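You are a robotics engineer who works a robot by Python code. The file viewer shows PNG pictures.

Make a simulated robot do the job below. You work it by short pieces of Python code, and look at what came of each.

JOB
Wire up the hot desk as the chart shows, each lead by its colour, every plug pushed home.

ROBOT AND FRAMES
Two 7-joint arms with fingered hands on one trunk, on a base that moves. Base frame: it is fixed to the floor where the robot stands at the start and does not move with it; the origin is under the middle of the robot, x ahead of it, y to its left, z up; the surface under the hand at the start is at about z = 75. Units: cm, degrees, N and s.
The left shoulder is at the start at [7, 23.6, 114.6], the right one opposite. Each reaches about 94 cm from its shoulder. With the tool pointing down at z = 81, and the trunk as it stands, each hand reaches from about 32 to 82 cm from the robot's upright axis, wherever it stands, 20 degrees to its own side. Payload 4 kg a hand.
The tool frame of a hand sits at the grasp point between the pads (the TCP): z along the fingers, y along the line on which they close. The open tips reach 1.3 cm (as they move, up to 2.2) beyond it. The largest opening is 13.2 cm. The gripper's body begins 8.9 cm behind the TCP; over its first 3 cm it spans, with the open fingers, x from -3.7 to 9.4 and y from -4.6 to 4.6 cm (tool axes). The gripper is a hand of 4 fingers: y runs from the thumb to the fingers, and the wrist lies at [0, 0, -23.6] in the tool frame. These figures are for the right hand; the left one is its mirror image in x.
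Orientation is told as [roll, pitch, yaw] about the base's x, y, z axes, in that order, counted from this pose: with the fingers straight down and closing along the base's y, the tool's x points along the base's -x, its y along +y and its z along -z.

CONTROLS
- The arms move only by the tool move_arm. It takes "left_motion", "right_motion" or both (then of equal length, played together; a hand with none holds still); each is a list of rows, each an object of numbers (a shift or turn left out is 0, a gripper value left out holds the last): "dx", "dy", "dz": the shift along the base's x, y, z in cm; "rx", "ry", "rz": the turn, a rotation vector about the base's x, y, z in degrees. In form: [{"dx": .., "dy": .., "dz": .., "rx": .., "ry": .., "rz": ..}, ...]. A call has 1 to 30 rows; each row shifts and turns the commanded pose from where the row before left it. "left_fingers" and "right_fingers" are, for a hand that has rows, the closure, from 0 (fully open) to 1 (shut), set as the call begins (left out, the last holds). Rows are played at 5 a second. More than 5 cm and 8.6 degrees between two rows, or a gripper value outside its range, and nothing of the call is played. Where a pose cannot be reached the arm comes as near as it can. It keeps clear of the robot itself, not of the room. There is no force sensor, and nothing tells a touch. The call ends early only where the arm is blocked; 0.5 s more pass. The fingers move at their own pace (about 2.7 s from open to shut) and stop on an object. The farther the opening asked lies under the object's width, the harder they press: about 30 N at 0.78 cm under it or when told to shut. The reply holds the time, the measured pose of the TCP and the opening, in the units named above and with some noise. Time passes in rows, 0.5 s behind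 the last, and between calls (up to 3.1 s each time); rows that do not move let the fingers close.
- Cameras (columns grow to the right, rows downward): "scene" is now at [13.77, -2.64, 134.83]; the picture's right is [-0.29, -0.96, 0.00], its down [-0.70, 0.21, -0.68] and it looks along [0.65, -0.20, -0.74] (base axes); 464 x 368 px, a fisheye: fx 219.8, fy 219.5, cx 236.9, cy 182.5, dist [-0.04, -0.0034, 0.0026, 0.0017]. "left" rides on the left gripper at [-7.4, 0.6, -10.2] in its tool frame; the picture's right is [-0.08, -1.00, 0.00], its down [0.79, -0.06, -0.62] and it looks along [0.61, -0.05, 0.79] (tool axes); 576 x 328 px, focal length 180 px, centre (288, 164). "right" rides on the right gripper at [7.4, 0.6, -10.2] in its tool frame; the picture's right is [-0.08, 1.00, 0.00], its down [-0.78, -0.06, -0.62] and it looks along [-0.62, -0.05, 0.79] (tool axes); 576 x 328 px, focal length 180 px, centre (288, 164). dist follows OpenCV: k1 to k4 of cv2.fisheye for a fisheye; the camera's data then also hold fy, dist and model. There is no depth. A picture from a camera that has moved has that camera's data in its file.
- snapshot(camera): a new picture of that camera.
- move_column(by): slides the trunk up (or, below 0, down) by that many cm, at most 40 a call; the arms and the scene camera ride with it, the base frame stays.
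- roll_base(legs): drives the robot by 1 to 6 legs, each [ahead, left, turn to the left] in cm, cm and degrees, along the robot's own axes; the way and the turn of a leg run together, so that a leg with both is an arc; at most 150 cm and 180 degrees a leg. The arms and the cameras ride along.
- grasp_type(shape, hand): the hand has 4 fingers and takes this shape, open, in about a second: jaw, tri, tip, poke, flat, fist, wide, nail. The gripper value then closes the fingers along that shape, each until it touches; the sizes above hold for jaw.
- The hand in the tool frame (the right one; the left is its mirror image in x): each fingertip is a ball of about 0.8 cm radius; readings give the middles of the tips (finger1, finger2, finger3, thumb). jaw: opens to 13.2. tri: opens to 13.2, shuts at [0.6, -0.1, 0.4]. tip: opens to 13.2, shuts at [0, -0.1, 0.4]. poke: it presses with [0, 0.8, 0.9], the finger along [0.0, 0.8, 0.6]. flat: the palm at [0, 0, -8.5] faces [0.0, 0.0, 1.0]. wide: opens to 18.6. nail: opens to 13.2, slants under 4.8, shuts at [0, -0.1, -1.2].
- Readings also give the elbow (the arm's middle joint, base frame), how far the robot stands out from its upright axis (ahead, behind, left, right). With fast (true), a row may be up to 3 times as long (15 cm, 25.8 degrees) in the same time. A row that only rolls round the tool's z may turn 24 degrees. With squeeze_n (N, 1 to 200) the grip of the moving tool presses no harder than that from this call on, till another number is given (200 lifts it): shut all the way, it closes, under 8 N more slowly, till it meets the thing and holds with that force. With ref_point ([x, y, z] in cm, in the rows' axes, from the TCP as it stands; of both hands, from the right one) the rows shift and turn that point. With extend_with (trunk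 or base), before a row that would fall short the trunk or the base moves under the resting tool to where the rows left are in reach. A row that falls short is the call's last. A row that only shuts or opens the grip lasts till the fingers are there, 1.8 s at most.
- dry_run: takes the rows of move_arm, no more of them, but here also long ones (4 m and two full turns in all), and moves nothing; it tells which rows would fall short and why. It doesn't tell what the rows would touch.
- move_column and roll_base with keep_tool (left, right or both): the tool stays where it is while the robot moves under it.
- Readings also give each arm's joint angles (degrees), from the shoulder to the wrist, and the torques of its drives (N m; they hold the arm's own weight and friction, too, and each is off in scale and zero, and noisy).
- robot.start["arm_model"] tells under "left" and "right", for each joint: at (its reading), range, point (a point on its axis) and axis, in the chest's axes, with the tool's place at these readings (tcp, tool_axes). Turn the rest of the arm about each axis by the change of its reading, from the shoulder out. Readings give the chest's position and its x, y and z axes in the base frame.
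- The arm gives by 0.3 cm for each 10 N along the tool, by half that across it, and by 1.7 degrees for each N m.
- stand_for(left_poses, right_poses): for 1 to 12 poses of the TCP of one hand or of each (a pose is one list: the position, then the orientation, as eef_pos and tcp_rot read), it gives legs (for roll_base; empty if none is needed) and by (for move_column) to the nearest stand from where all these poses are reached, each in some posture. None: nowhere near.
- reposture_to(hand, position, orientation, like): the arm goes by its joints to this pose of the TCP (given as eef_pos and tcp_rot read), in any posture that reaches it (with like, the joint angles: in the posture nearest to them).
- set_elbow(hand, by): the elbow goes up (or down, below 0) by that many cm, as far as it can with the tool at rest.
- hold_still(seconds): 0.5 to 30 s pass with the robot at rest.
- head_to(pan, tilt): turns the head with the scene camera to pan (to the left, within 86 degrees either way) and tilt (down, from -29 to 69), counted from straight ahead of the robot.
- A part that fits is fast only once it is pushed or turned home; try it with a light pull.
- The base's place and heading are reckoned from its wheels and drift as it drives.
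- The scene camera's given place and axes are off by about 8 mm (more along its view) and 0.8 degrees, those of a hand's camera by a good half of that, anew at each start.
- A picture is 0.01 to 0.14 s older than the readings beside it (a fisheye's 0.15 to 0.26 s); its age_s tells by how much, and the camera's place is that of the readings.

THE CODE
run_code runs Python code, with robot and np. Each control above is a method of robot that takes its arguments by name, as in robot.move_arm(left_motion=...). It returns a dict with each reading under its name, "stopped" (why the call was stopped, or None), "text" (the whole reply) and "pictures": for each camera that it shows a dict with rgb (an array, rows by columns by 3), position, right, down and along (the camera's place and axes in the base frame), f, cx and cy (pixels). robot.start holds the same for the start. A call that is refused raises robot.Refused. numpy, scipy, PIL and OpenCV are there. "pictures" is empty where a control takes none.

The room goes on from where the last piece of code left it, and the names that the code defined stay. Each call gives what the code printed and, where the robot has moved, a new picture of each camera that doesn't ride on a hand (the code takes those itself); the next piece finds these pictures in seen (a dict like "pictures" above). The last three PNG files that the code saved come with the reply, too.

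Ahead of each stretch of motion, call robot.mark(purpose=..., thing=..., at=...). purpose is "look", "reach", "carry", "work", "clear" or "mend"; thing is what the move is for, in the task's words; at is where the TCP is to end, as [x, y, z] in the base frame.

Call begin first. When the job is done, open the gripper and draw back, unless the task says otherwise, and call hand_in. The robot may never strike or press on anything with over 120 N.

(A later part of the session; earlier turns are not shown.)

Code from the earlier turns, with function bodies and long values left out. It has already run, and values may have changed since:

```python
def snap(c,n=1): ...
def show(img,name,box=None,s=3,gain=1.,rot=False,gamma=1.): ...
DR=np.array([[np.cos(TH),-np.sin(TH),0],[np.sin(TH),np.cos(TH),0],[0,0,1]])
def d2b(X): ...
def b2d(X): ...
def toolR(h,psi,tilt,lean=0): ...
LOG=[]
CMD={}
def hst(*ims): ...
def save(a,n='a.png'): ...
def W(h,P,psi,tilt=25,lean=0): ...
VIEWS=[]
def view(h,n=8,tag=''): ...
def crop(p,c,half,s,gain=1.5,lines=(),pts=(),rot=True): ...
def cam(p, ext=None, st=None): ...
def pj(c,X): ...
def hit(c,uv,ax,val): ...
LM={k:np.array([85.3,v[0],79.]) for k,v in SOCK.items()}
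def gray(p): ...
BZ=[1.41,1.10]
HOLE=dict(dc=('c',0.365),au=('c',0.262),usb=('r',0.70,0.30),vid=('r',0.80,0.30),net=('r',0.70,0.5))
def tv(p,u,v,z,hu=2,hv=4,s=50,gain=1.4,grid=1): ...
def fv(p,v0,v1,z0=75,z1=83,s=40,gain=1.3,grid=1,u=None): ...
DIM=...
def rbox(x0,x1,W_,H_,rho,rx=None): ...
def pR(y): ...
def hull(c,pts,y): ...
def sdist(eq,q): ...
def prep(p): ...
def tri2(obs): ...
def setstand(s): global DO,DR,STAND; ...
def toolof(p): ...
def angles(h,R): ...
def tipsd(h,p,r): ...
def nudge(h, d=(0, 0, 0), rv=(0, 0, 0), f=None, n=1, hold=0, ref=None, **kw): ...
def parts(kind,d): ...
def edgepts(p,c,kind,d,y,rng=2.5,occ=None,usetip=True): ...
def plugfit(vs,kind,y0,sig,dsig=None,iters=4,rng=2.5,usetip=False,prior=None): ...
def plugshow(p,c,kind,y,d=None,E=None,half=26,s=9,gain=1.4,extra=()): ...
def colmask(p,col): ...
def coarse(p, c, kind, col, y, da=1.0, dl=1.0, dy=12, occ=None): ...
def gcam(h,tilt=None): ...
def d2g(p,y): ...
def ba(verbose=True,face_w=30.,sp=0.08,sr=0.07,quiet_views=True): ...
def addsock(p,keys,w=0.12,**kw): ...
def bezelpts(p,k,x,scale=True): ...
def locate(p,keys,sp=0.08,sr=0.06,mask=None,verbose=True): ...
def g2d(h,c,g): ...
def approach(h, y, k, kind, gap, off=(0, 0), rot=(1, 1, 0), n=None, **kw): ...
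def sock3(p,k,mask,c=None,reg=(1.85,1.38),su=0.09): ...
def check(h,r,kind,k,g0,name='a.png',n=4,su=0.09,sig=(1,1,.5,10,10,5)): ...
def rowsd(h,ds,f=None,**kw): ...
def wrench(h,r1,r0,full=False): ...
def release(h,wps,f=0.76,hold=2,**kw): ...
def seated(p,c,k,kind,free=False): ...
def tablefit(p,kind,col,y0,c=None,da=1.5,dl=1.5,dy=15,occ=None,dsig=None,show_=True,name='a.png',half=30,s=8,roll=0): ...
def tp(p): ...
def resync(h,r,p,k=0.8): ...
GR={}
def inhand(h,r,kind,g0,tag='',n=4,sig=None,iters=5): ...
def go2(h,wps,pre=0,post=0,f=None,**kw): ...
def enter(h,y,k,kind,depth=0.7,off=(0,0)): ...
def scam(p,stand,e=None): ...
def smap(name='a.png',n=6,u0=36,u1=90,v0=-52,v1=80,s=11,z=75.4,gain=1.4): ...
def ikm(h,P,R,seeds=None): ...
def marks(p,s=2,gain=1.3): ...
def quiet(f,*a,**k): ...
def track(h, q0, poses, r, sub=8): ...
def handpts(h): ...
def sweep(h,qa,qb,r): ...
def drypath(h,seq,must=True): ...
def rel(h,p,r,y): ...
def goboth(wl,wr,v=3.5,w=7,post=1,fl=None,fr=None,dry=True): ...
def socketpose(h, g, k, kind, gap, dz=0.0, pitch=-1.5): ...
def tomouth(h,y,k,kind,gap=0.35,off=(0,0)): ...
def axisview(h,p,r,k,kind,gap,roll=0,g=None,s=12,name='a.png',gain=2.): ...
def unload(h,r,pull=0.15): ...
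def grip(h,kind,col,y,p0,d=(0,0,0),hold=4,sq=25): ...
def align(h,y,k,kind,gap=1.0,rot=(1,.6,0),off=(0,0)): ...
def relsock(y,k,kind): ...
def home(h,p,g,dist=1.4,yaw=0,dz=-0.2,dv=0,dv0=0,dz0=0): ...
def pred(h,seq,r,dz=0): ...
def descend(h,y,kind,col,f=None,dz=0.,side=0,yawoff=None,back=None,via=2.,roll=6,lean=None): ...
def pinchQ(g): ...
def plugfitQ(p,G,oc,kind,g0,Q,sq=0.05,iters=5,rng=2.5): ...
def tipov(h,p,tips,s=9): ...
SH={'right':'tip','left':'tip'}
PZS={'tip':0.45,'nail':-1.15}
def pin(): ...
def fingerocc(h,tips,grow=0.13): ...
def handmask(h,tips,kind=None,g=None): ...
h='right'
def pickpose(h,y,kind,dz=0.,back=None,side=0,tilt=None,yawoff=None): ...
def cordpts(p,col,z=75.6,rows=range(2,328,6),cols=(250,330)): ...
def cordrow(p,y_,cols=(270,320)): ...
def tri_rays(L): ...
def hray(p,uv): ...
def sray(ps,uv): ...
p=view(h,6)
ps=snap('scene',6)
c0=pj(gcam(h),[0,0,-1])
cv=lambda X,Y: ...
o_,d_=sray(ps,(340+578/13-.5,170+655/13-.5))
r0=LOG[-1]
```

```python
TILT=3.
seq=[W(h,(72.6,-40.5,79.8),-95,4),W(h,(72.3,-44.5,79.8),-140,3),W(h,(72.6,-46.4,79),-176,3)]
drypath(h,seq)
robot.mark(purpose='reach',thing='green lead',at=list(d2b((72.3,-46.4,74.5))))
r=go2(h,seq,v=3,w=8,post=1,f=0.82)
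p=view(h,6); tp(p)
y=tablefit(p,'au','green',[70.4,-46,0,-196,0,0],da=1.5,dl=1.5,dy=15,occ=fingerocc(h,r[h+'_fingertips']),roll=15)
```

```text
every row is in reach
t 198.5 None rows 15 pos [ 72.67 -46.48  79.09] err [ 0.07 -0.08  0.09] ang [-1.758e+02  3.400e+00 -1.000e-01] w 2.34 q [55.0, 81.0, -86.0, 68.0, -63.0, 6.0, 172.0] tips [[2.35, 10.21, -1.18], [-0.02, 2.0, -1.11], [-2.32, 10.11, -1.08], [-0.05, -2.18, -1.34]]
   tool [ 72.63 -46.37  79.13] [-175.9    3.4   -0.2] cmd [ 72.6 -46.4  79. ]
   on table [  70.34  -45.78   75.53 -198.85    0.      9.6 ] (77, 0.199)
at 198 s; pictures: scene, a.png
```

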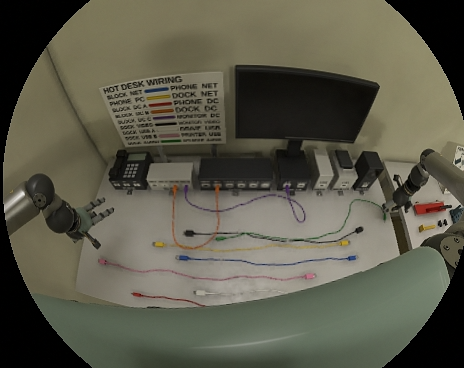

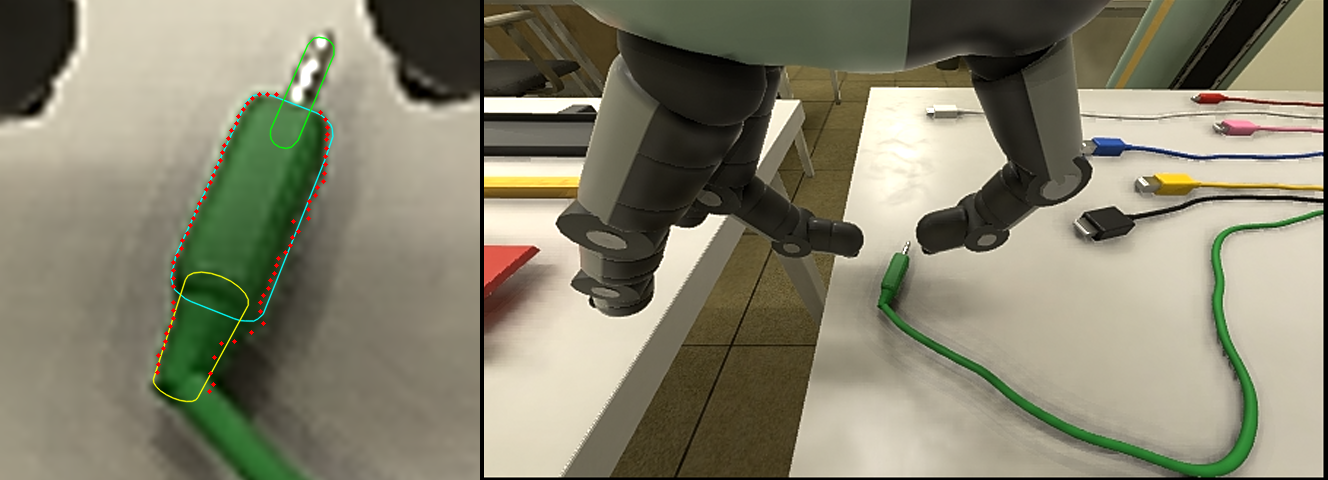

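```python
P,psi,t=pickpose(h,y,'au',back=1.85,yawoff=13,dz=-0.35); print(P,psi)
drypath(h,[W(h,P+[0,0,1.8],psi,t),W(h,P,psi,t)]); rf=r
r,p,y2=descend(h,y,'au','green',back=1.85,yawoff=13,dz=-0.35,via=1.8,roll=15); wrench(h,r,rf)
```

```text
[ 72.02698079 -46.44957741  74.27      ] -185.8474222193087
every row is in reach
t 199.9 None rows 5 pos [ 72.09 -46.46  74.74] err [ 0.07 -0.01  0.47] ang [174.3   3.2   0.2] w 2.41 q [24.0, 74.0, -47.0, 59.0, -66.0, -2.0, 173.0] tips [[2.35, 10.21, -1.18], [-0.01, 1.89, -1.08], [-2.32, 10.11, -1.08], [-0.05, -2.18, -1.34]]
   tool [ 72.01 -46.45  74.62] [174.3   3.3   0.2] cmd [ 72.03 -46.45  74.27]
   plug [  70.26  -45.77   75.44 -198.84    0.      7.36] (91, 0.198)
   tips rel. plug [[-6.53, 9.47, 0.27], [-2.34, 1.9, 0.27], [-1.96, 10.43, 0.44], [-1.4, -2.06, 0.52]]
   push force (desk) [ 0.1 -0.2  4.6] res [-3.18  3.46 -1.79  1.59  0.24  0.21 -0.  ]
at 200 s; pictures: scene, a.png
```

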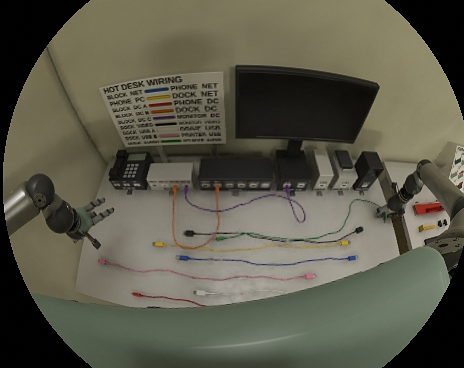

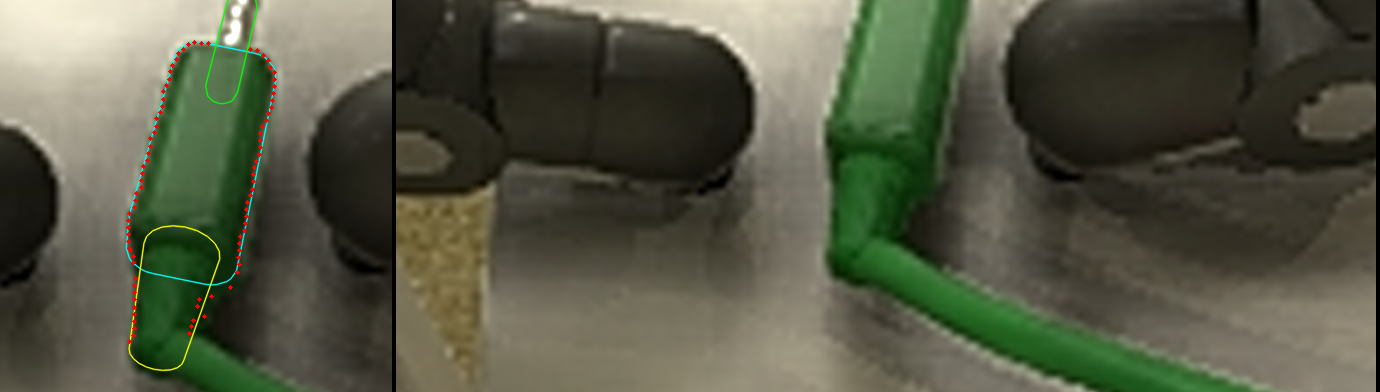

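```python
r=rowsd(h,[(-0.1,0,-0.08)]+[(0,0,0)]*5,f=1.0,squeeze_n=5)
p1=view(h,3)
robot.mark(purpose='carry',thing='green lead',at=list(d2b((83.3,-37.4,78.2))))
r=rowsd(h,[(0,0.1,0.8),(0,0.2,0.8),(0,0.4,0.9),(0,0.5,0.9)])
p2=view(h,4); tp(p2); G=gcam(h); oc_=fingerocc(h,r[h+'_fingertips'])
g=d2g(p,y2); g=coarse(p2,G,'au','green',g,.4,.4,8,oc_)
g,d,E,q=plugfit([(p2,G,oc_)],'au',g,[1,1,.06,10,3,8],None,iters=6); GR[h]=pinchQ(g); print(g.round(2),q,GR[h].round(2))
save(hst(crop(p1,pj(G,[0,0,.5]),(40,30),6,1.7),plugshow(p2,G,'au',g,None,E[0],half=30,s=6),crop(p2,pj(G,[0,0,.5]),(40,30),6,1.7)))
```

```text
t 201.6 None pos [ 72.01 -46.59  74.69] err [ 0.09 -0.14  0.5 ] ang [174.4   3.2   0.2] w 0.9 tips [[2.26, 9.14, -0.37], [-0.02, 1.01, -1.18], [-2.29, 9.16, -0.31], [-0.03, -1.43, -1.33]] tq [7.84, 19.48, 5.72, -1.39, -0.1, -0.39, -0.08]
t 202.9 None pos [ 72.16 -45.14  77.73] err [0.23 0.11 0.14] ang [174.4   3.3   0.2] w 0.77 tips [[2.3, 8.35, 0.12], [-0.03, 0.96, -1.13], [-2.29, 8.22, 0.09], [-0.03, -1.43, -1.33]] tq [8.25, 22.18, 6.98, -0.45, -0.13, -0.08, -0.06]
   tool [ 72.05 -45.15  77.65] [174.3   3.2   0.2] cmd [ 71.93 -45.25  77.59]
[  1.19  -1.06   0.76 -24.15  -0.04  14.21] (33, 0.355) [-1.35  0.04  0.34]
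at 203 s; pictures: scene, a.png
```

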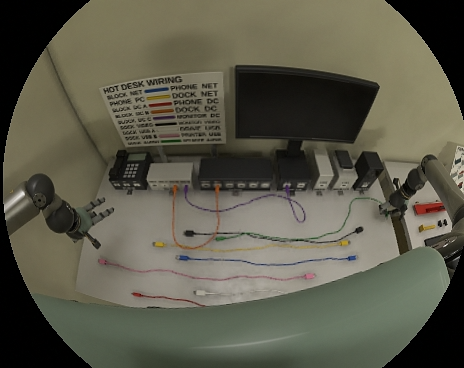

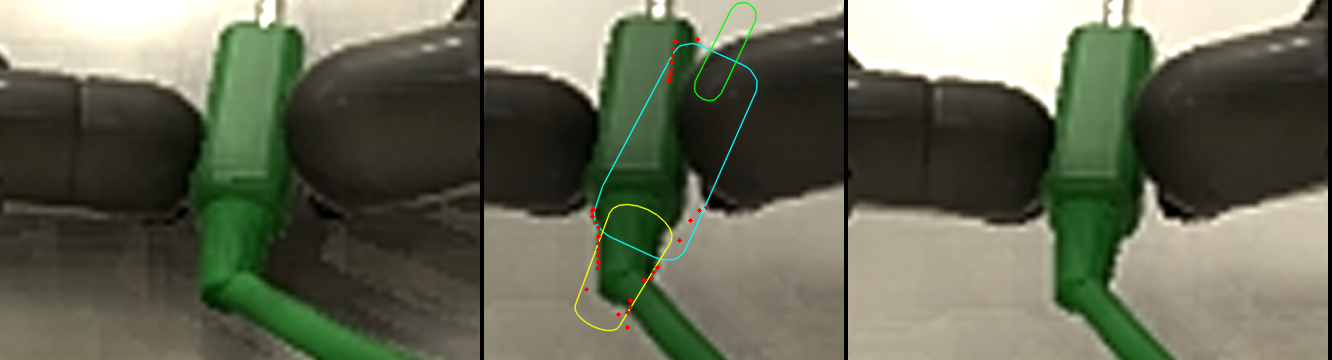

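```python
vs=[(VIEWS[-4],cam(VIEWS[-4]),None),(VIEWS[-3],cam(VIEWS[-3]),None)]
for v_ in vs+[(VIEWS[65],cam(VIEWS[65]),None),(VIEWS[67],cam(VIEWS[67]),None)]:
    y0=y2.copy() if toolof(v_[0])[0][1]<0 else np.array([74.6,6.5,0,86,0,0.]); y0[2]=toolof(v_[0])[0][2]+0.87 if toolof(v_[0])[0][2]<76 else 75.53; y0[5]=0
    y0=coarse(v_[0],v_[1],'au','green',y0,.4,.4,4)
    yy,dd,E,q=plugfit([v_],'au',y0,[1,1,0,10,0,0],[.3,.2,.1,.08,0,0,0,.2,.1,.05],iters=6); print(yy.round(2),dd.round(2),q)
```

```text
[  70.32  -45.77   75.53 -198.9     0.      0.  ] [2.54 1.02 1.11 0.28 1.4  0.35 0.35 1.19 0.37 0.24] (80, 0.132)
[  70.28  -45.78   75.49 -198.55    0.      0.  ] [2.54 1.02 1.08 0.29 1.4  0.35 0.35 1.2  0.4  0.25] (89, 0.16)
[74.71  6.48 75.53 85.51  0.    0.  ] [2.49 1.11 1.1  0.3  1.4  0.35 0.35 1.23 0.42 0.27] (76, 0.067)
[74.54  6.56 75.38 86.14  0.    0.  ] [2.51 1.06 1.11 0.29 1.4  0.35 0.35 1.2  0.43 0.26] (100, 0.146)
at 203 s; pictures: none, as the robot has not moved
```

```python
DIM['au']=[2.52,1.03,1.08,.28,1.4,.35,.35,1.2,.40,.25]
g=np.array([1.8,-0.3,0.88,-5,0,0.]); g=coarse(p2,G,'au','green',g,.3,.3,4,oc_)
g,d,E,q=plugfit([(p2,G,oc_)],'au',g,[1,1,.04,10,3,8],None,iters=6); GR[h]=pinchQ(g); print(g.round(2),q,GR[h].round(2))
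save(hst(plugshow(p2,G,'au',g,None,E[0],half=36,s=9)))
for tl in (3,12,18):
    R=toolR(h,8,tl); print(tl,'spare',(R@np.array([-2.3,8.2,0.1])-R@np.array([0,0,-1.15])).round(2),'palm',(R@np.array([-4,0,-8.5])-R@np.array([0,0,-1.15])).round(2),(R@np.array([-4,-4.6,-8.5])-R@np.array([0,0,-1.15])).round(2))
```

```text
[ 1.72 -0.38  0.9  -8.31 -1.44 -3.12] (54, 0.08) [-1.79 -0.02  0.24]
3 spare [ 1.2   8.45 -1.13] palm [3.57 0.5  7.55] [ 4.21 -4.05  7.55]
12 spare [ 1.34  8.47 -0.74] palm [2.36 0.33 8.02] [ 3.   -4.22  8.02]
18 spare [ 1.41  8.48 -0.48] palm [1.52 0.21 8.23] [ 2.16 -4.34  8.23]
at 203 s; pictures: a.png
```

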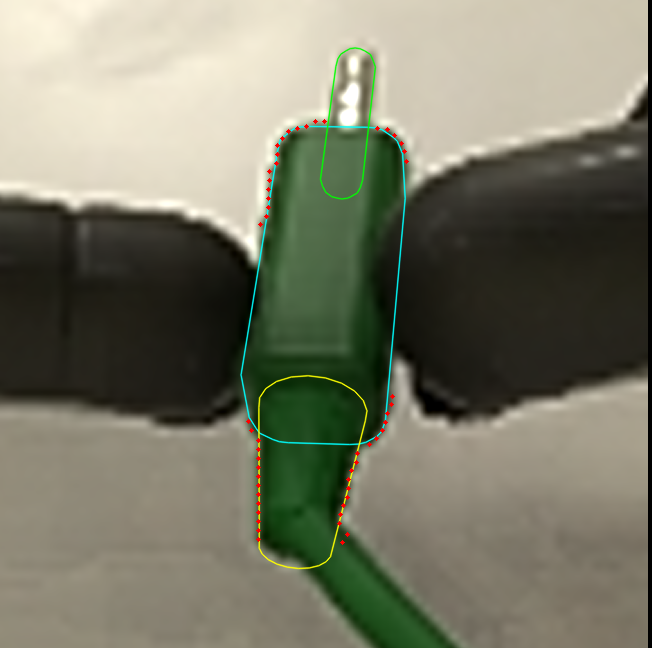

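```python
P,psi,t=socketpose(h,g,'speaker','au',4.0,pitch=9); print(P,psi,t)
seq=[W(h,(70.3,-45.5,81),-145,3),W(h,(69.5,-44.5,82),-85,5),W(h,(72,-41,80.5),-28,9),W(h,P,psi,t)]
drypath(h,seq); pred(h,seq,r)
r=go2(h,seq,v=2.5,w=8.2,post=1)
if r[h+'_grip_width']>0.4: p,g,y=check(h,r,'au','speaker',g)
show(VIEWS[-1]['rgb'],'b.png',s=2,gain=1.4)
```

```text
[ 78.32841677 -37.21096932  77.76645126] 8.310347471461087 12.0
every row is in reach
   [ 70. -46.  81.] [  0.  84. -24.  77. -68.  -3. 142.] err 0.0 margin 16.0 elbow [ 46. -41. 124.]
   [ 70. -44.  82.] [ -6.  94. -30.  89. -54.  -0.  94.] err 0.0 margin 30.0 elbow [ 46. -41. 130.]
   [ 72. -41.  80.] [-10.  95. -30.  95. -42.  -5.  42.] err 0.0 margin 42.0 elbow [ 46. -41. 130.]
   [ 78. -37.  78.] [  2.  78. -25.  84. -54.  -9.  -7.] err 0.0 margin 30.0 elbow [ 46. -40. 120.]
t 208.7 None rows 27 pos [ 78.43 -37.23  77.95] err [ 0.1  -0.02  0.18] ang [ 8.3 12.1 -0.2] w 0.76 q [-2.0, 77.0, -20.0, 85.0, -55.0, -10.0, -7.0] tips [[2.3, 8.35, 0.12], [-0.03, 0.96, -1.13], [-2.29, 8.22, 0.09], [-0.03, -1.43, -1.33]]
   in hand [ 1.7  -0.39  1.02 -8.38 -5.16 -5.12] slip [-0.03 -0.  ] bias 0.16 57 0.13
   sock3 speaker cam shift [ 0.05 -0.07  0.05] [119. -91. -99.] res 9.5 hole px 21
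   gap 5.27 tip [-3.92 -0.11  0.38] rear(v,z) [-0.09 -0.5 ] ypr [ -0.3 -14.1  -4. ]
at 209 s; pictures: scene, a.png, b.png
```

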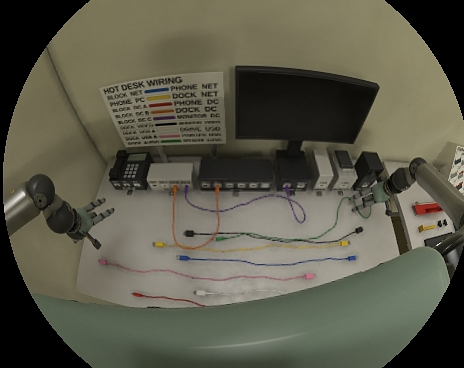

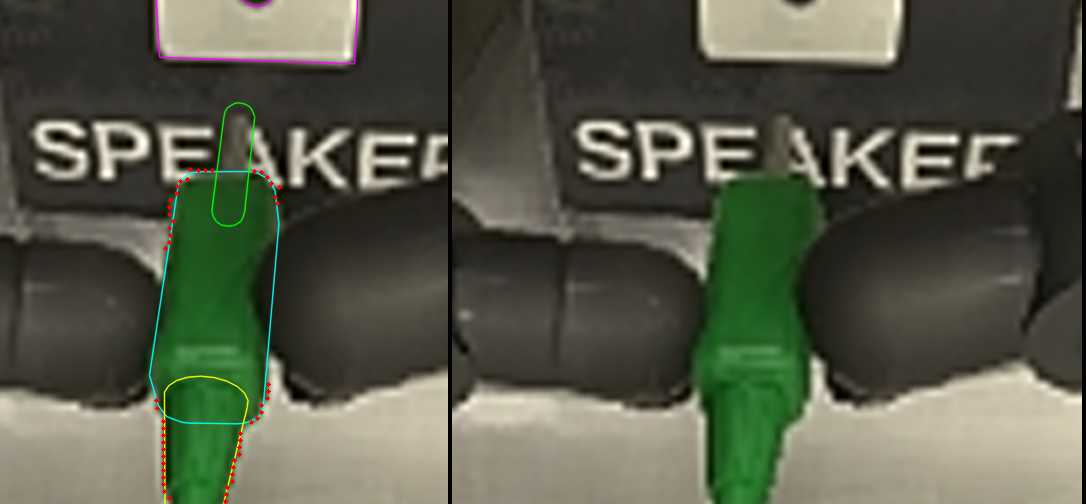

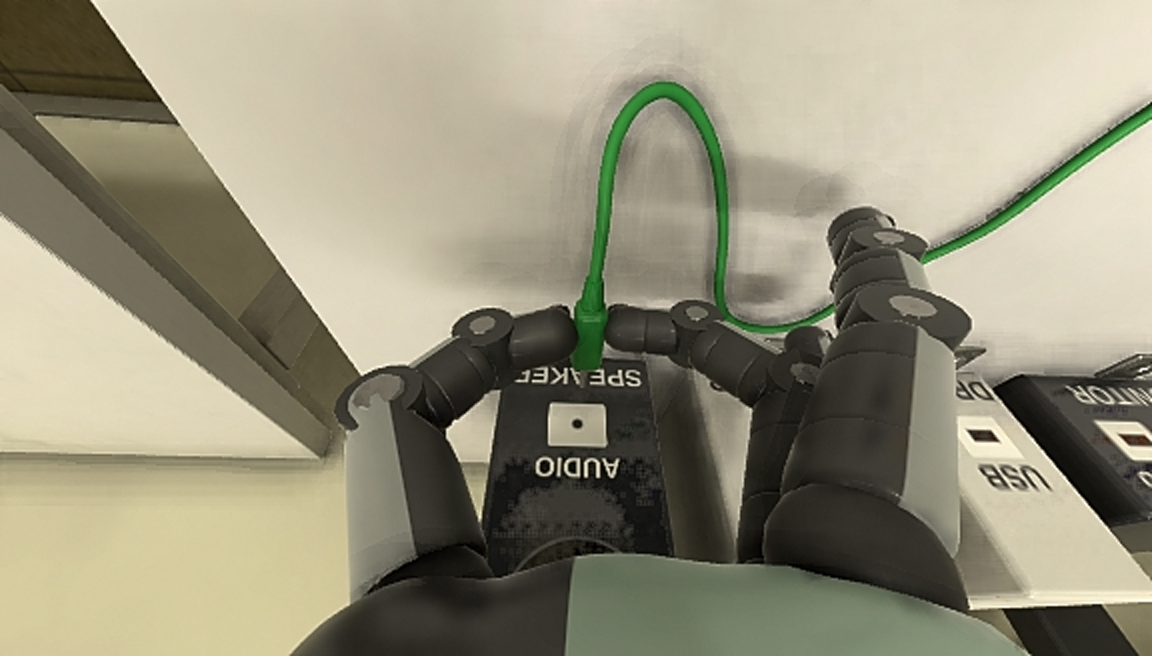

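```python
gA=np.array([1.72,-0.38,0.9,-8.31,-1.44,-3.12]); p=view(h,8)
save(hst(plugshow(p2,G,'au',gA,None,None,half=(22,36),s=11,gain=1.5),plugshow(p,G,'au',gA,None,None,half=(22,36),s=11,gain=2.2),crop(p,pj(G,pR(gA)@[-1.7,0,0]+gA[:3]),(22,36),11,2.2)))
```

```text
at 209 s; pictures: a.png
```

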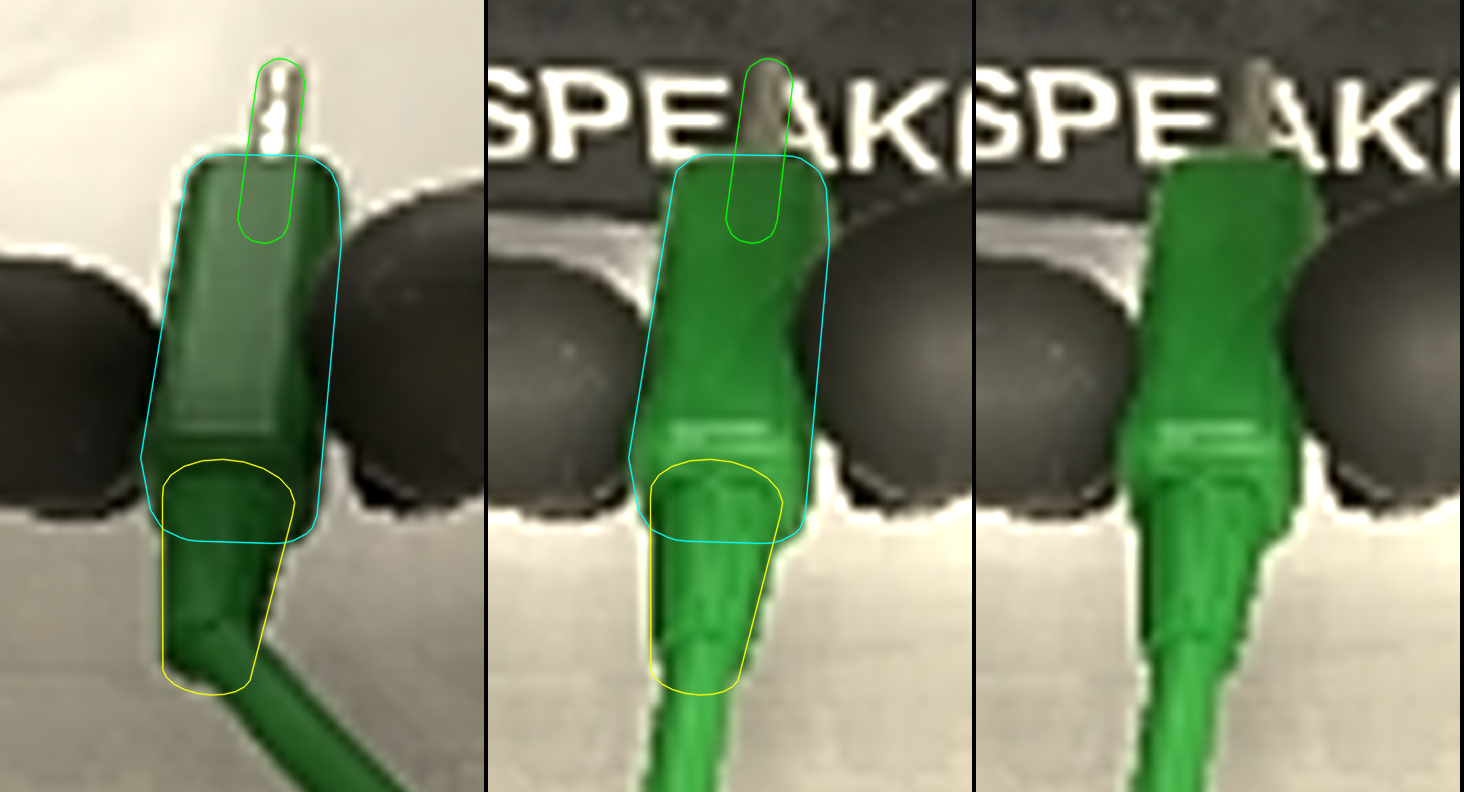

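```python
def check2(h,r,kind,k,g,p=None,name='a.png',n=6,su=0.09,gain=1.9,half=(24,36),s=10):
    # socket pose only; plug pose in the hand is taken as given
    p=view(h,n) if p is None else p; m=handmask(h,r[h+'_fingertips'],kind,g); c=sock3(p,k,m,su=su); y=g2d(h,c,g); relsock(y,k,kind)
    bz=pj(c,LM[k]+np.array([[0,a*BZ[0],b*BZ[1]] for a,b in [(1,1),(-1,1),(-1,-1),(1,-1),(1,1)]])); hk=HOLE[kind]; t=np.linspace(0,6.283,30)
    ho=pj(c,LM[k]+(np.c_[0*t,hk[1]*np.cos(t),hk[1]*np.sin(t)] if hk[0]=='c' else np.array([[0,a*hk[1],b*hk[2]] for a,b in [(1,1),(-1,1),(-1,-1),(1,-1),(1,1)]])))
    G=gcam(h); cen=pj(G,pR(g)@[-.7,0,0]+g[:3]); ls=[(bz,(255,0,255)),(ho,(255,0,255))]
    for x,col in zip(parts(kind,DIM[kind])[:3],[(0,255,255),(0,255,0),(255,255,0)]):
        hh=hull(G,x,g)[0]; ls.append((np.vstack([hh,hh[:1]]),col))
    save(hst(crop(p,cen,half,s,gain,ls),crop(p,cen,(half[0]+14,half[1]),s,gain)),name)
    return p,g,y
g=gA.copy(); p,g,y=check2(h,r,'au','speaker',g,p=p)
robot.mark(purpose='work',thing='green lead',at=list(d2b((83.5,-37.2,78.2))))
r=align(h,y,'speaker','au',gap=0.9,rot=(1,0,0))
p,g,y=check2(h,r,'au','speaker',g)
```

```text
sock3 speaker cam shift [ 0.05 -0.07  0.05] [112. -85. -94.] res 9.0 hole px 21
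   gap 5.24 tip [-3.87 -0.09  0.18] rear(v,z) [-0.08 -0.47] ypr [ -0.1 -10.3  -2. ]
t 209.8 None pos [ 81.39 -37.12  77.64] err [0.1  0.01 0.05] ang [ 8.2 12.  -0.2] w 0.76 tips [[2.3, 8.35, 0.12], [-0.03, 0.96, -1.13], [-2.29, 8.22, 0.09], [-0.03, -1.43, -1.33]]
   sock3 speaker cam shift [ 0.01 -0.08  0.05] [ 90. -69. -71.] res 9.5 hole px 28
   gap 2.38 tip [-1.   -0.01 -0.11] rear(v,z) [ 0.01 -0.77] ypr [ -0.3 -10.5  -1.9]
at 210 s; pictures: scene, a.png
```

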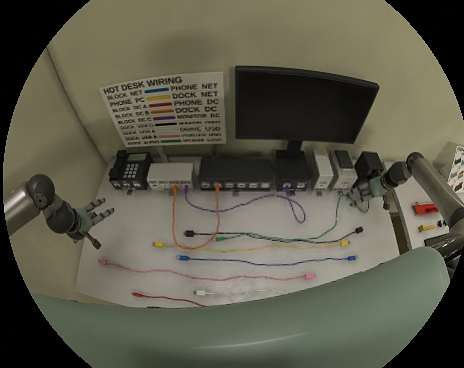

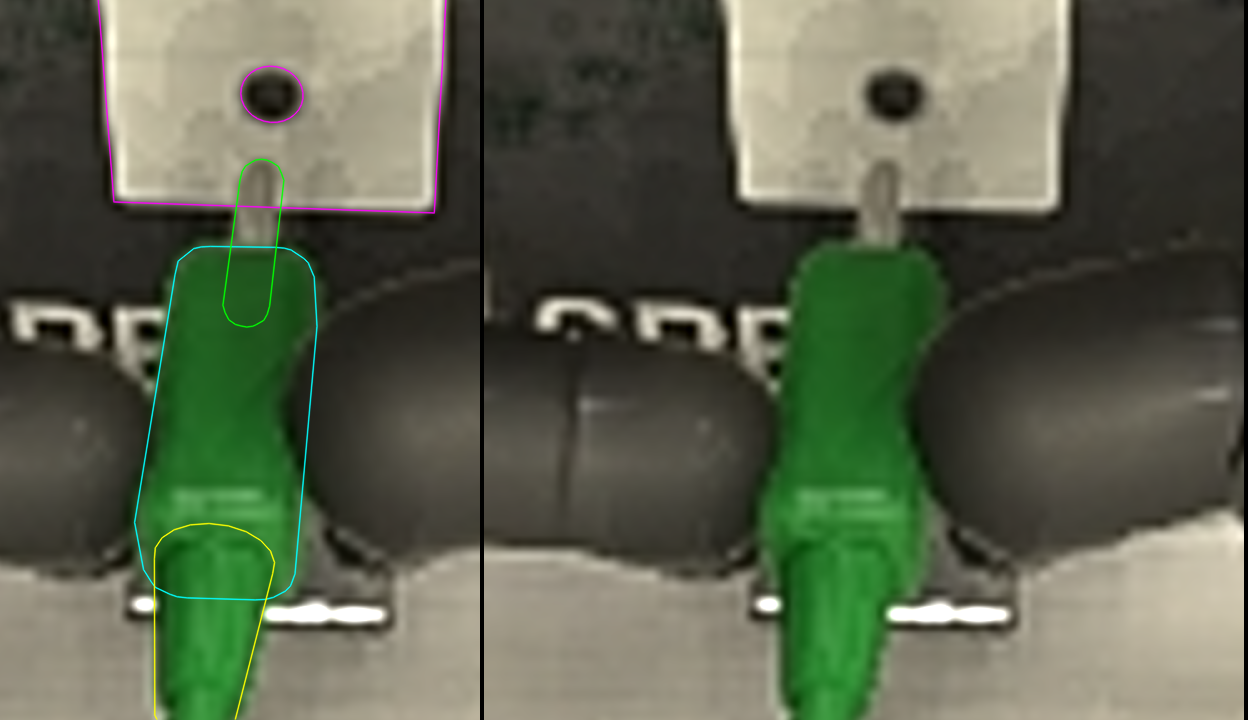

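```python
rf=r
r=enter(h,y,'speaker','au',depth=0.5,off=(0,0.05)); wrench(h,r,rf)
p,g,y=check2(h,r,'au','speaker',g)
```

```text
t 211.2 None pos [ 82.77 -37.19  77.77] err [-0.03 -0.07  0.02] ang [ 8.2 11.9 -0.1] w 0.77 tips [[2.3, 8.35, 0.12], [-0.03, 0.96, -1.13], [-2.29, 8.22, 0.09], [-0.03, -1.43, -1.33]] tq [12.14, 19.65, 9.71, 1.26, 1.67, -0.07, -0.12]
   push force (desk) [ 4.   0.3 -1. ] res [ 1.22 -0.94 -0.07  0.12 -0.07 -0.14 -0.06]
   sock3 speaker cam shift [ 0.01 -0.1  -0.09] [    75.    -60. -10285.] res 9.1 hole px 0
   gap 1.05 tip [ 0.33 -0.05  0.05] rear(v,z) [-0.04 -0.59] ypr [ -0.2 -10.2  -2. ]
at 211 s; pictures: scene, a.png
```

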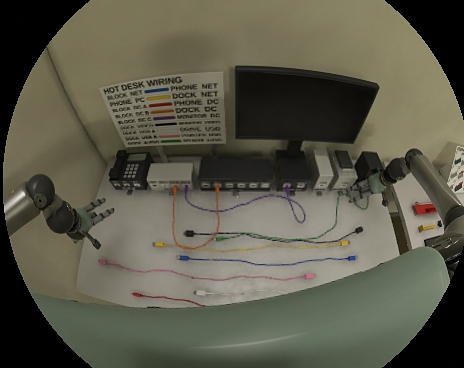

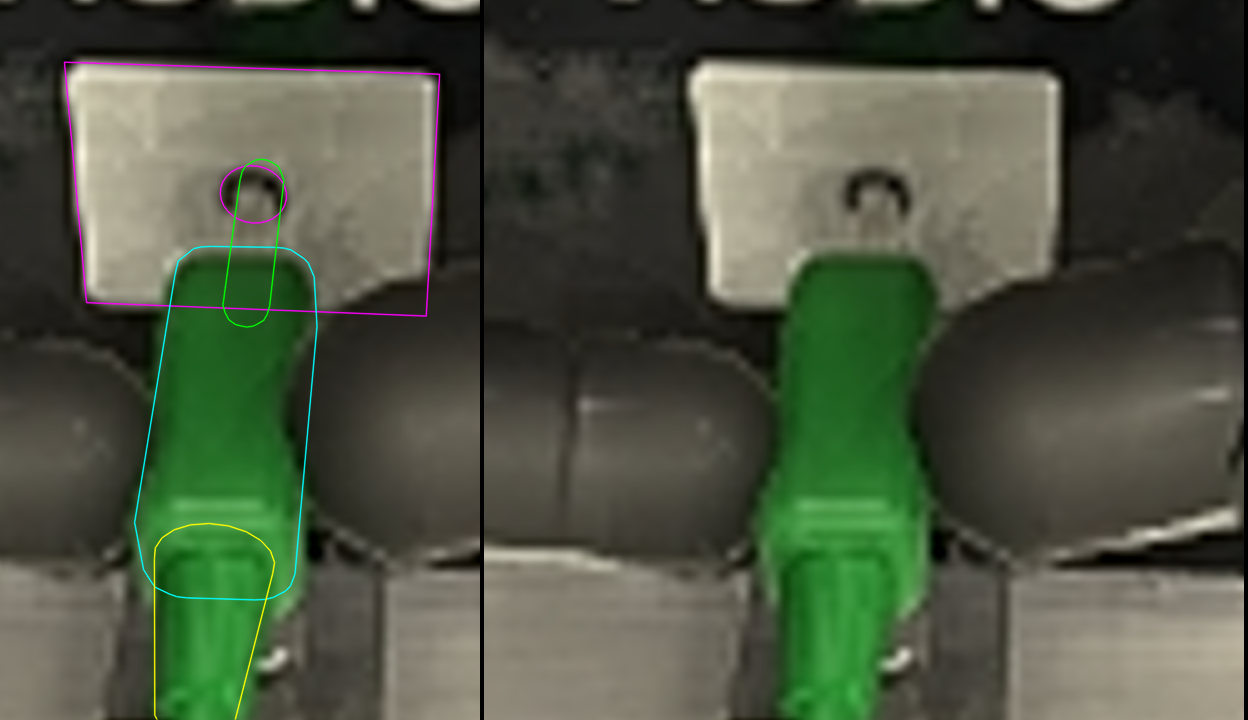

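```python
def pinchpt(h):
    P0,R0=CMD[h]; return b2d(P0+R0@np.array([0,-0.1,PZS[SH[h]]]))
def latax(h):
    R=DR.T@CMD[h][1]; return R[:,1]*(1 if h=='right' else -1)
r=nudge(h,d=(0.05,0,0.5),rv=-10*latax(h),n=3,hold=0,ref=pinchpt(h),f=1.0,squeeze_n=7)
r=rowsd(h,[(0,0,0)]*2,f=1.0,squeeze_n=18); wrench(h,r,rf)
g1=g.copy(); Q=GR[h]; c_=g[:3]+pR(g)@Q; g1[4]+=20; g1[3]=-6.5; g1[:3]=c_-pR(g1)@(Q+[0.1,0,0])
p,g1,y=check2(h,r,'au','speaker',g1)
```

```text
t 212.1 None pos [ 83.19 -37.27  78.52] err [ 0.16 -0.19  0.21] ang [ 8.6 22.  -0.1] w 0.7 tips [0.02, 0.9, -1.18] [-0.03, -1.43, -1.33] tq [9.43, 21.27, 10.36, 1.11, 1.95, 0.35, -0.11]
t 212.9 None pos [ 83.08 -37.22  78.63] err [ 0.04 -0.13  0.32] ang [ 8.5 22.1 -0.1] w 0.5 tips [[2.36, 7.75, 0.25], [-0.02, 0.99, -1.1], [-2.28, 7.96, 0.27], [0.03, -1.51, -1.2]] tq [9.63, 20.42, 10.16, 1.3, 1.8, 0.52, -0.17]
   push force (desk) [ 4.9  1.9 -2.3] res [-1.33  0.53  0.42 -0.4   0.06  0.16 -0.11]
   sock3 speaker cam shift [0.01 0.   0.09] [ 72. -60.   0.] res 8.4 hole px 0
   gap 0.97 tip [ 0.43 -0.04  0.16] rear(v,z) [-0.19  0.14] ypr [ 2.3 -0.4 -1.1]
at 213 s; pictures: scene, a.png
```

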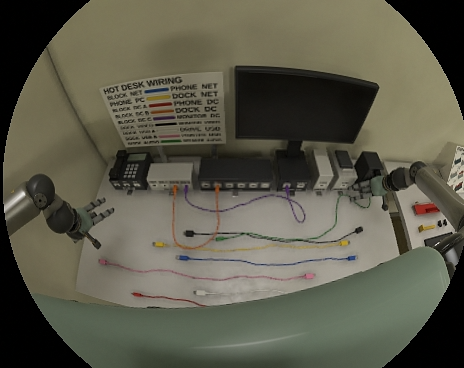

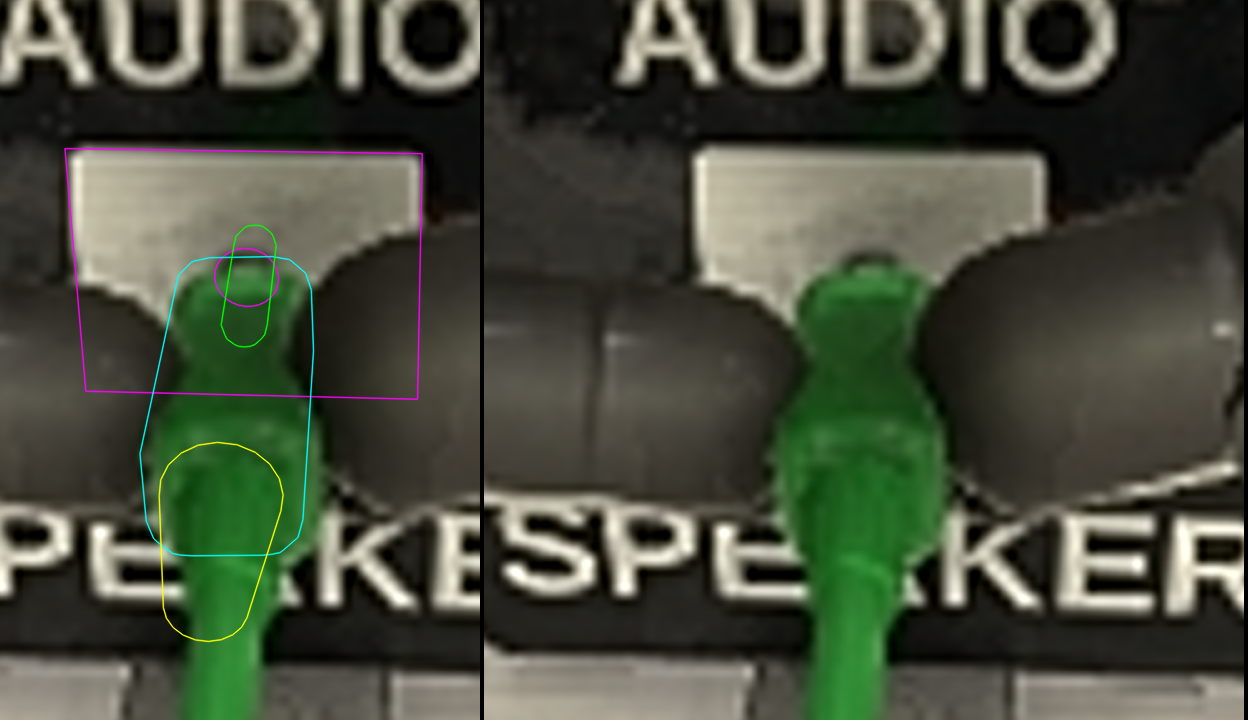

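```python
oc_=fingerocc(h,r[h+'_fingertips'])
out=[]
for pit in (24,28,32):
    g2=g1.copy(); c_=g1[:3]+pR(g1)@(Q+[0.1,0,0]); g2[4]=pit; g2[3]=-3; g2[:3]=c_-pR(g2)@(Q+[0.1,0,0]); g2[1]=-0.36
    out.append(plugshow(p,G,'au',g2,None,None,half=(18,30),s=11,gain=2.2))
    y=g2d(h,quiet(sock3,p,'speaker',handmask(h,r[h+'_fingertips'],'au',g2)),g2); relsock(y,'speaker','au')
save(hst(*out))
```

```text
gap 0.99 tip [ 0.4  -0.03 -0.13] rear(v,z) [-0.39  0.19] ypr [ 5.7  4.9 -2.3]
   gap 1.02 tip [ 0.35 -0.03 -0.34] rear(v,z) [-0.39  0.23] ypr [ 5.8  8.9 -2.2]
   gap 1.07 tip [ 0.29 -0.04 -0.54] rear(v,z) [-0.4   0.27] ypr [ 5.8 12.9 -2.2]
at 213 s; pictures: a.png
```

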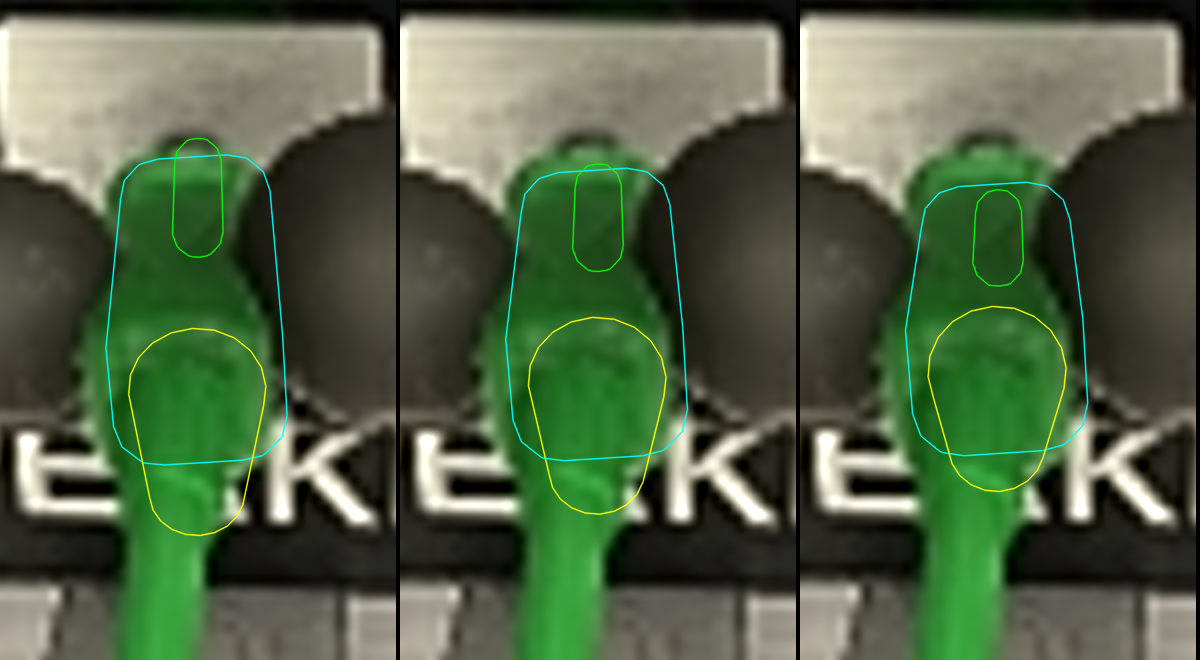

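```python
g2=g1.copy(); c_=g1[:3]+pR(g1)@(Q+[0.1,0,0]); g2[4]=23; g2[3]=-4; g2[:3]=c_-pR(g2)@(Q+[0.1,0,0]); g2[1]=-0.28; GR[h]=Q+[0.1,0,0]
r,g3=home(h,p,g2,dist=1.7,yaw=4,dz=-0.12,dv0=0.17,dz0=-0.22); wrench(h,r,rf)
g3[4]=19; g3[3]=-11; c_=g2[:3]+pR(g2)@GR[h]; g3[:3]=c_-pR(g3)@GR[h]
p,g3,y=check2(h,r,'au','speaker',g3)
axisview(h,p,r,'speaker','au',0.0,g=g3,name='b.png')
```

```text
t 214.6 None pos [ 83.99 -37.27  77.97] err [-0.73 -0.38  0.  ] ang [12.1 21.9 -0. ] w 0.56 tips [[2.36, 7.75, 0.25], [-0.02, 0.99, -1.1], [-2.32, 7.83, 0.34], [-0.02, -1.4, -1.3]]
   push force (desk) [18.2  5.6 -4. ] res [-1.21  0.7   0.   -0.37  0.08  0.17 -0.23]
   sock3 speaker cam shift [-0.06  0.04 -0.01] [ 58. -49. -66.] res 6.5 hole px 0
   gap -0.03 tip [ 1.43 -0.07 -0.44] rear(v,z) [-0.17 -0.41] ypr [1.7 0.5 0.4]
at 215 s; pictures: scene, a.png, b.png
```

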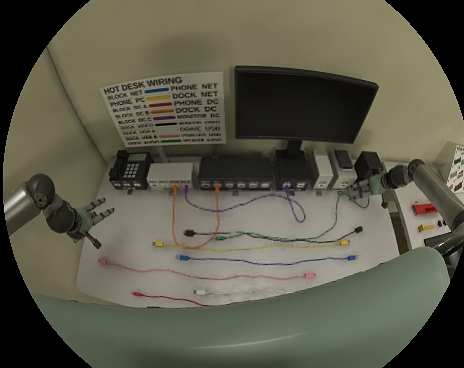

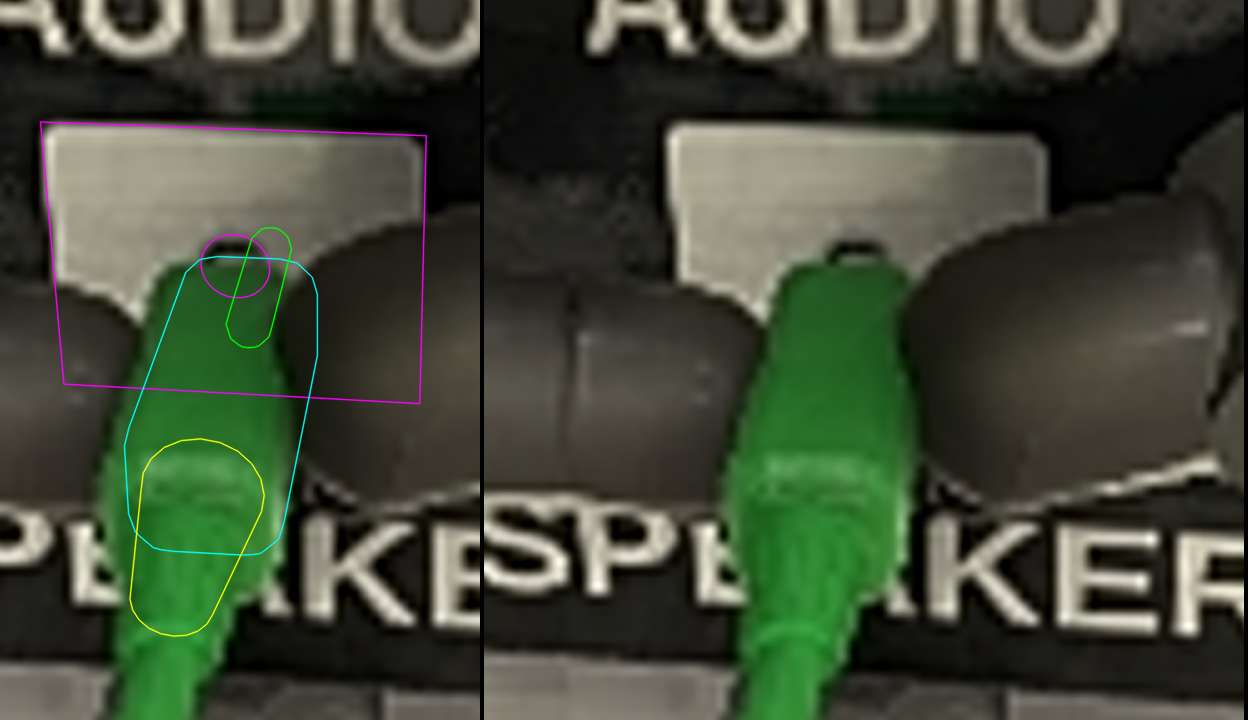

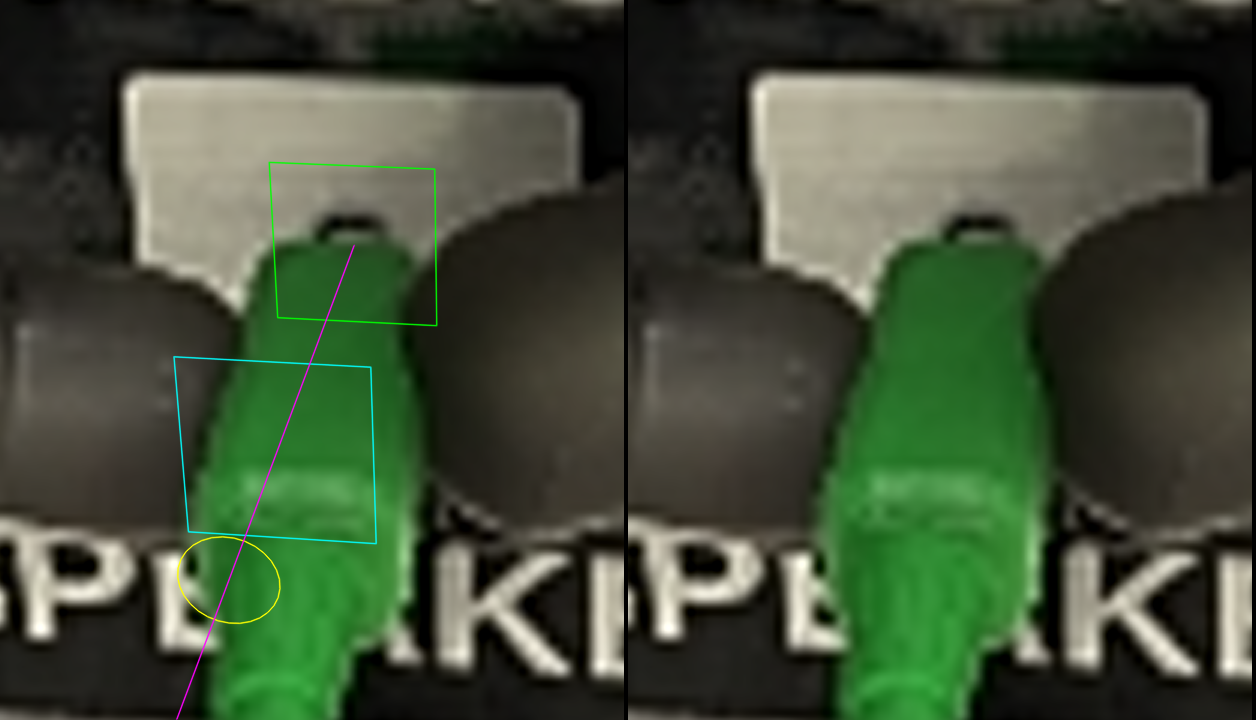

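```python
def chroma(p,col):
    im=p['rgb'].astype(float)+8; s=im.sum(2)
    f={'green':im[...,1]-(im[...,0]+im[...,2])/2,'red':im[...,0]-(im[...,1]+im[...,2])/2,'blue':im[...,2]-(im[...,0]+im[...,1])/2,'yellow':(im[...,0]+im[...,1])/2-im[...,2],'pink':im[...,0]-im[...,1]}[col]
    return f
def posein(k,kind,gap,yaw,pit,roll=0,piv=0.25):
    y=np.r_[0,0,0,yaw,pit,roll].astype(float); y[:3]=LM[k]+[piv,0,0]-pR(y)@[gap+piv,0,0]; return y
m=handmask(h,r[h+'_fingertips'],'au',g3); c=quiet(sock3,p,'speaker',m); out=[]
for gap,yaw,pit in [(1.0,3,0),(1.0,3,-6),(0.9,3,-10)]:
    y=posein('speaker','au',gap,yaw,pit); cen=pj(c,LM['speaker']-[2,0,0.3]); ls=[]
    for x,col in zip(parts('au',DIM['au'])[:3],[(0,255,255),(0,255,0),(255,255,0)]):
        hh=hull(c,x,y)[0]; ls.append((np.vstack([hh,hh[:1]]),col))
    out.append(crop(p,cen,(18,33),12,2.2,ls)); print('tips rel plug',((tipsd(h,p,r)+(c[0]-cam(p)[0])-y[:3])@pR(y)).round(2).tolist())
save(hst(*out)); show(p['rgb'],'b.png',s=2,gain=1.6)
```

```text
tips rel plug [[-3.58, 7.49, -2.3], [-0.83, 1.09, -0.16], [0.73, 8.26, -0.64], [-0.53, -1.29, 0.02]]
tips rel plug [[-3.8, 7.49, -1.78], [-0.84, 1.09, 0.06], [0.66, 8.26, -0.59], [-0.52, -1.29, 0.21]]
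tips rel plug [[-4.01, 7.49, -1.43], [-0.93, 1.09, 0.2], [0.52, 8.26, -0.54], [-0.6, -1.29, 0.33]]
at 215 s; pictures: a.png, b.png
```

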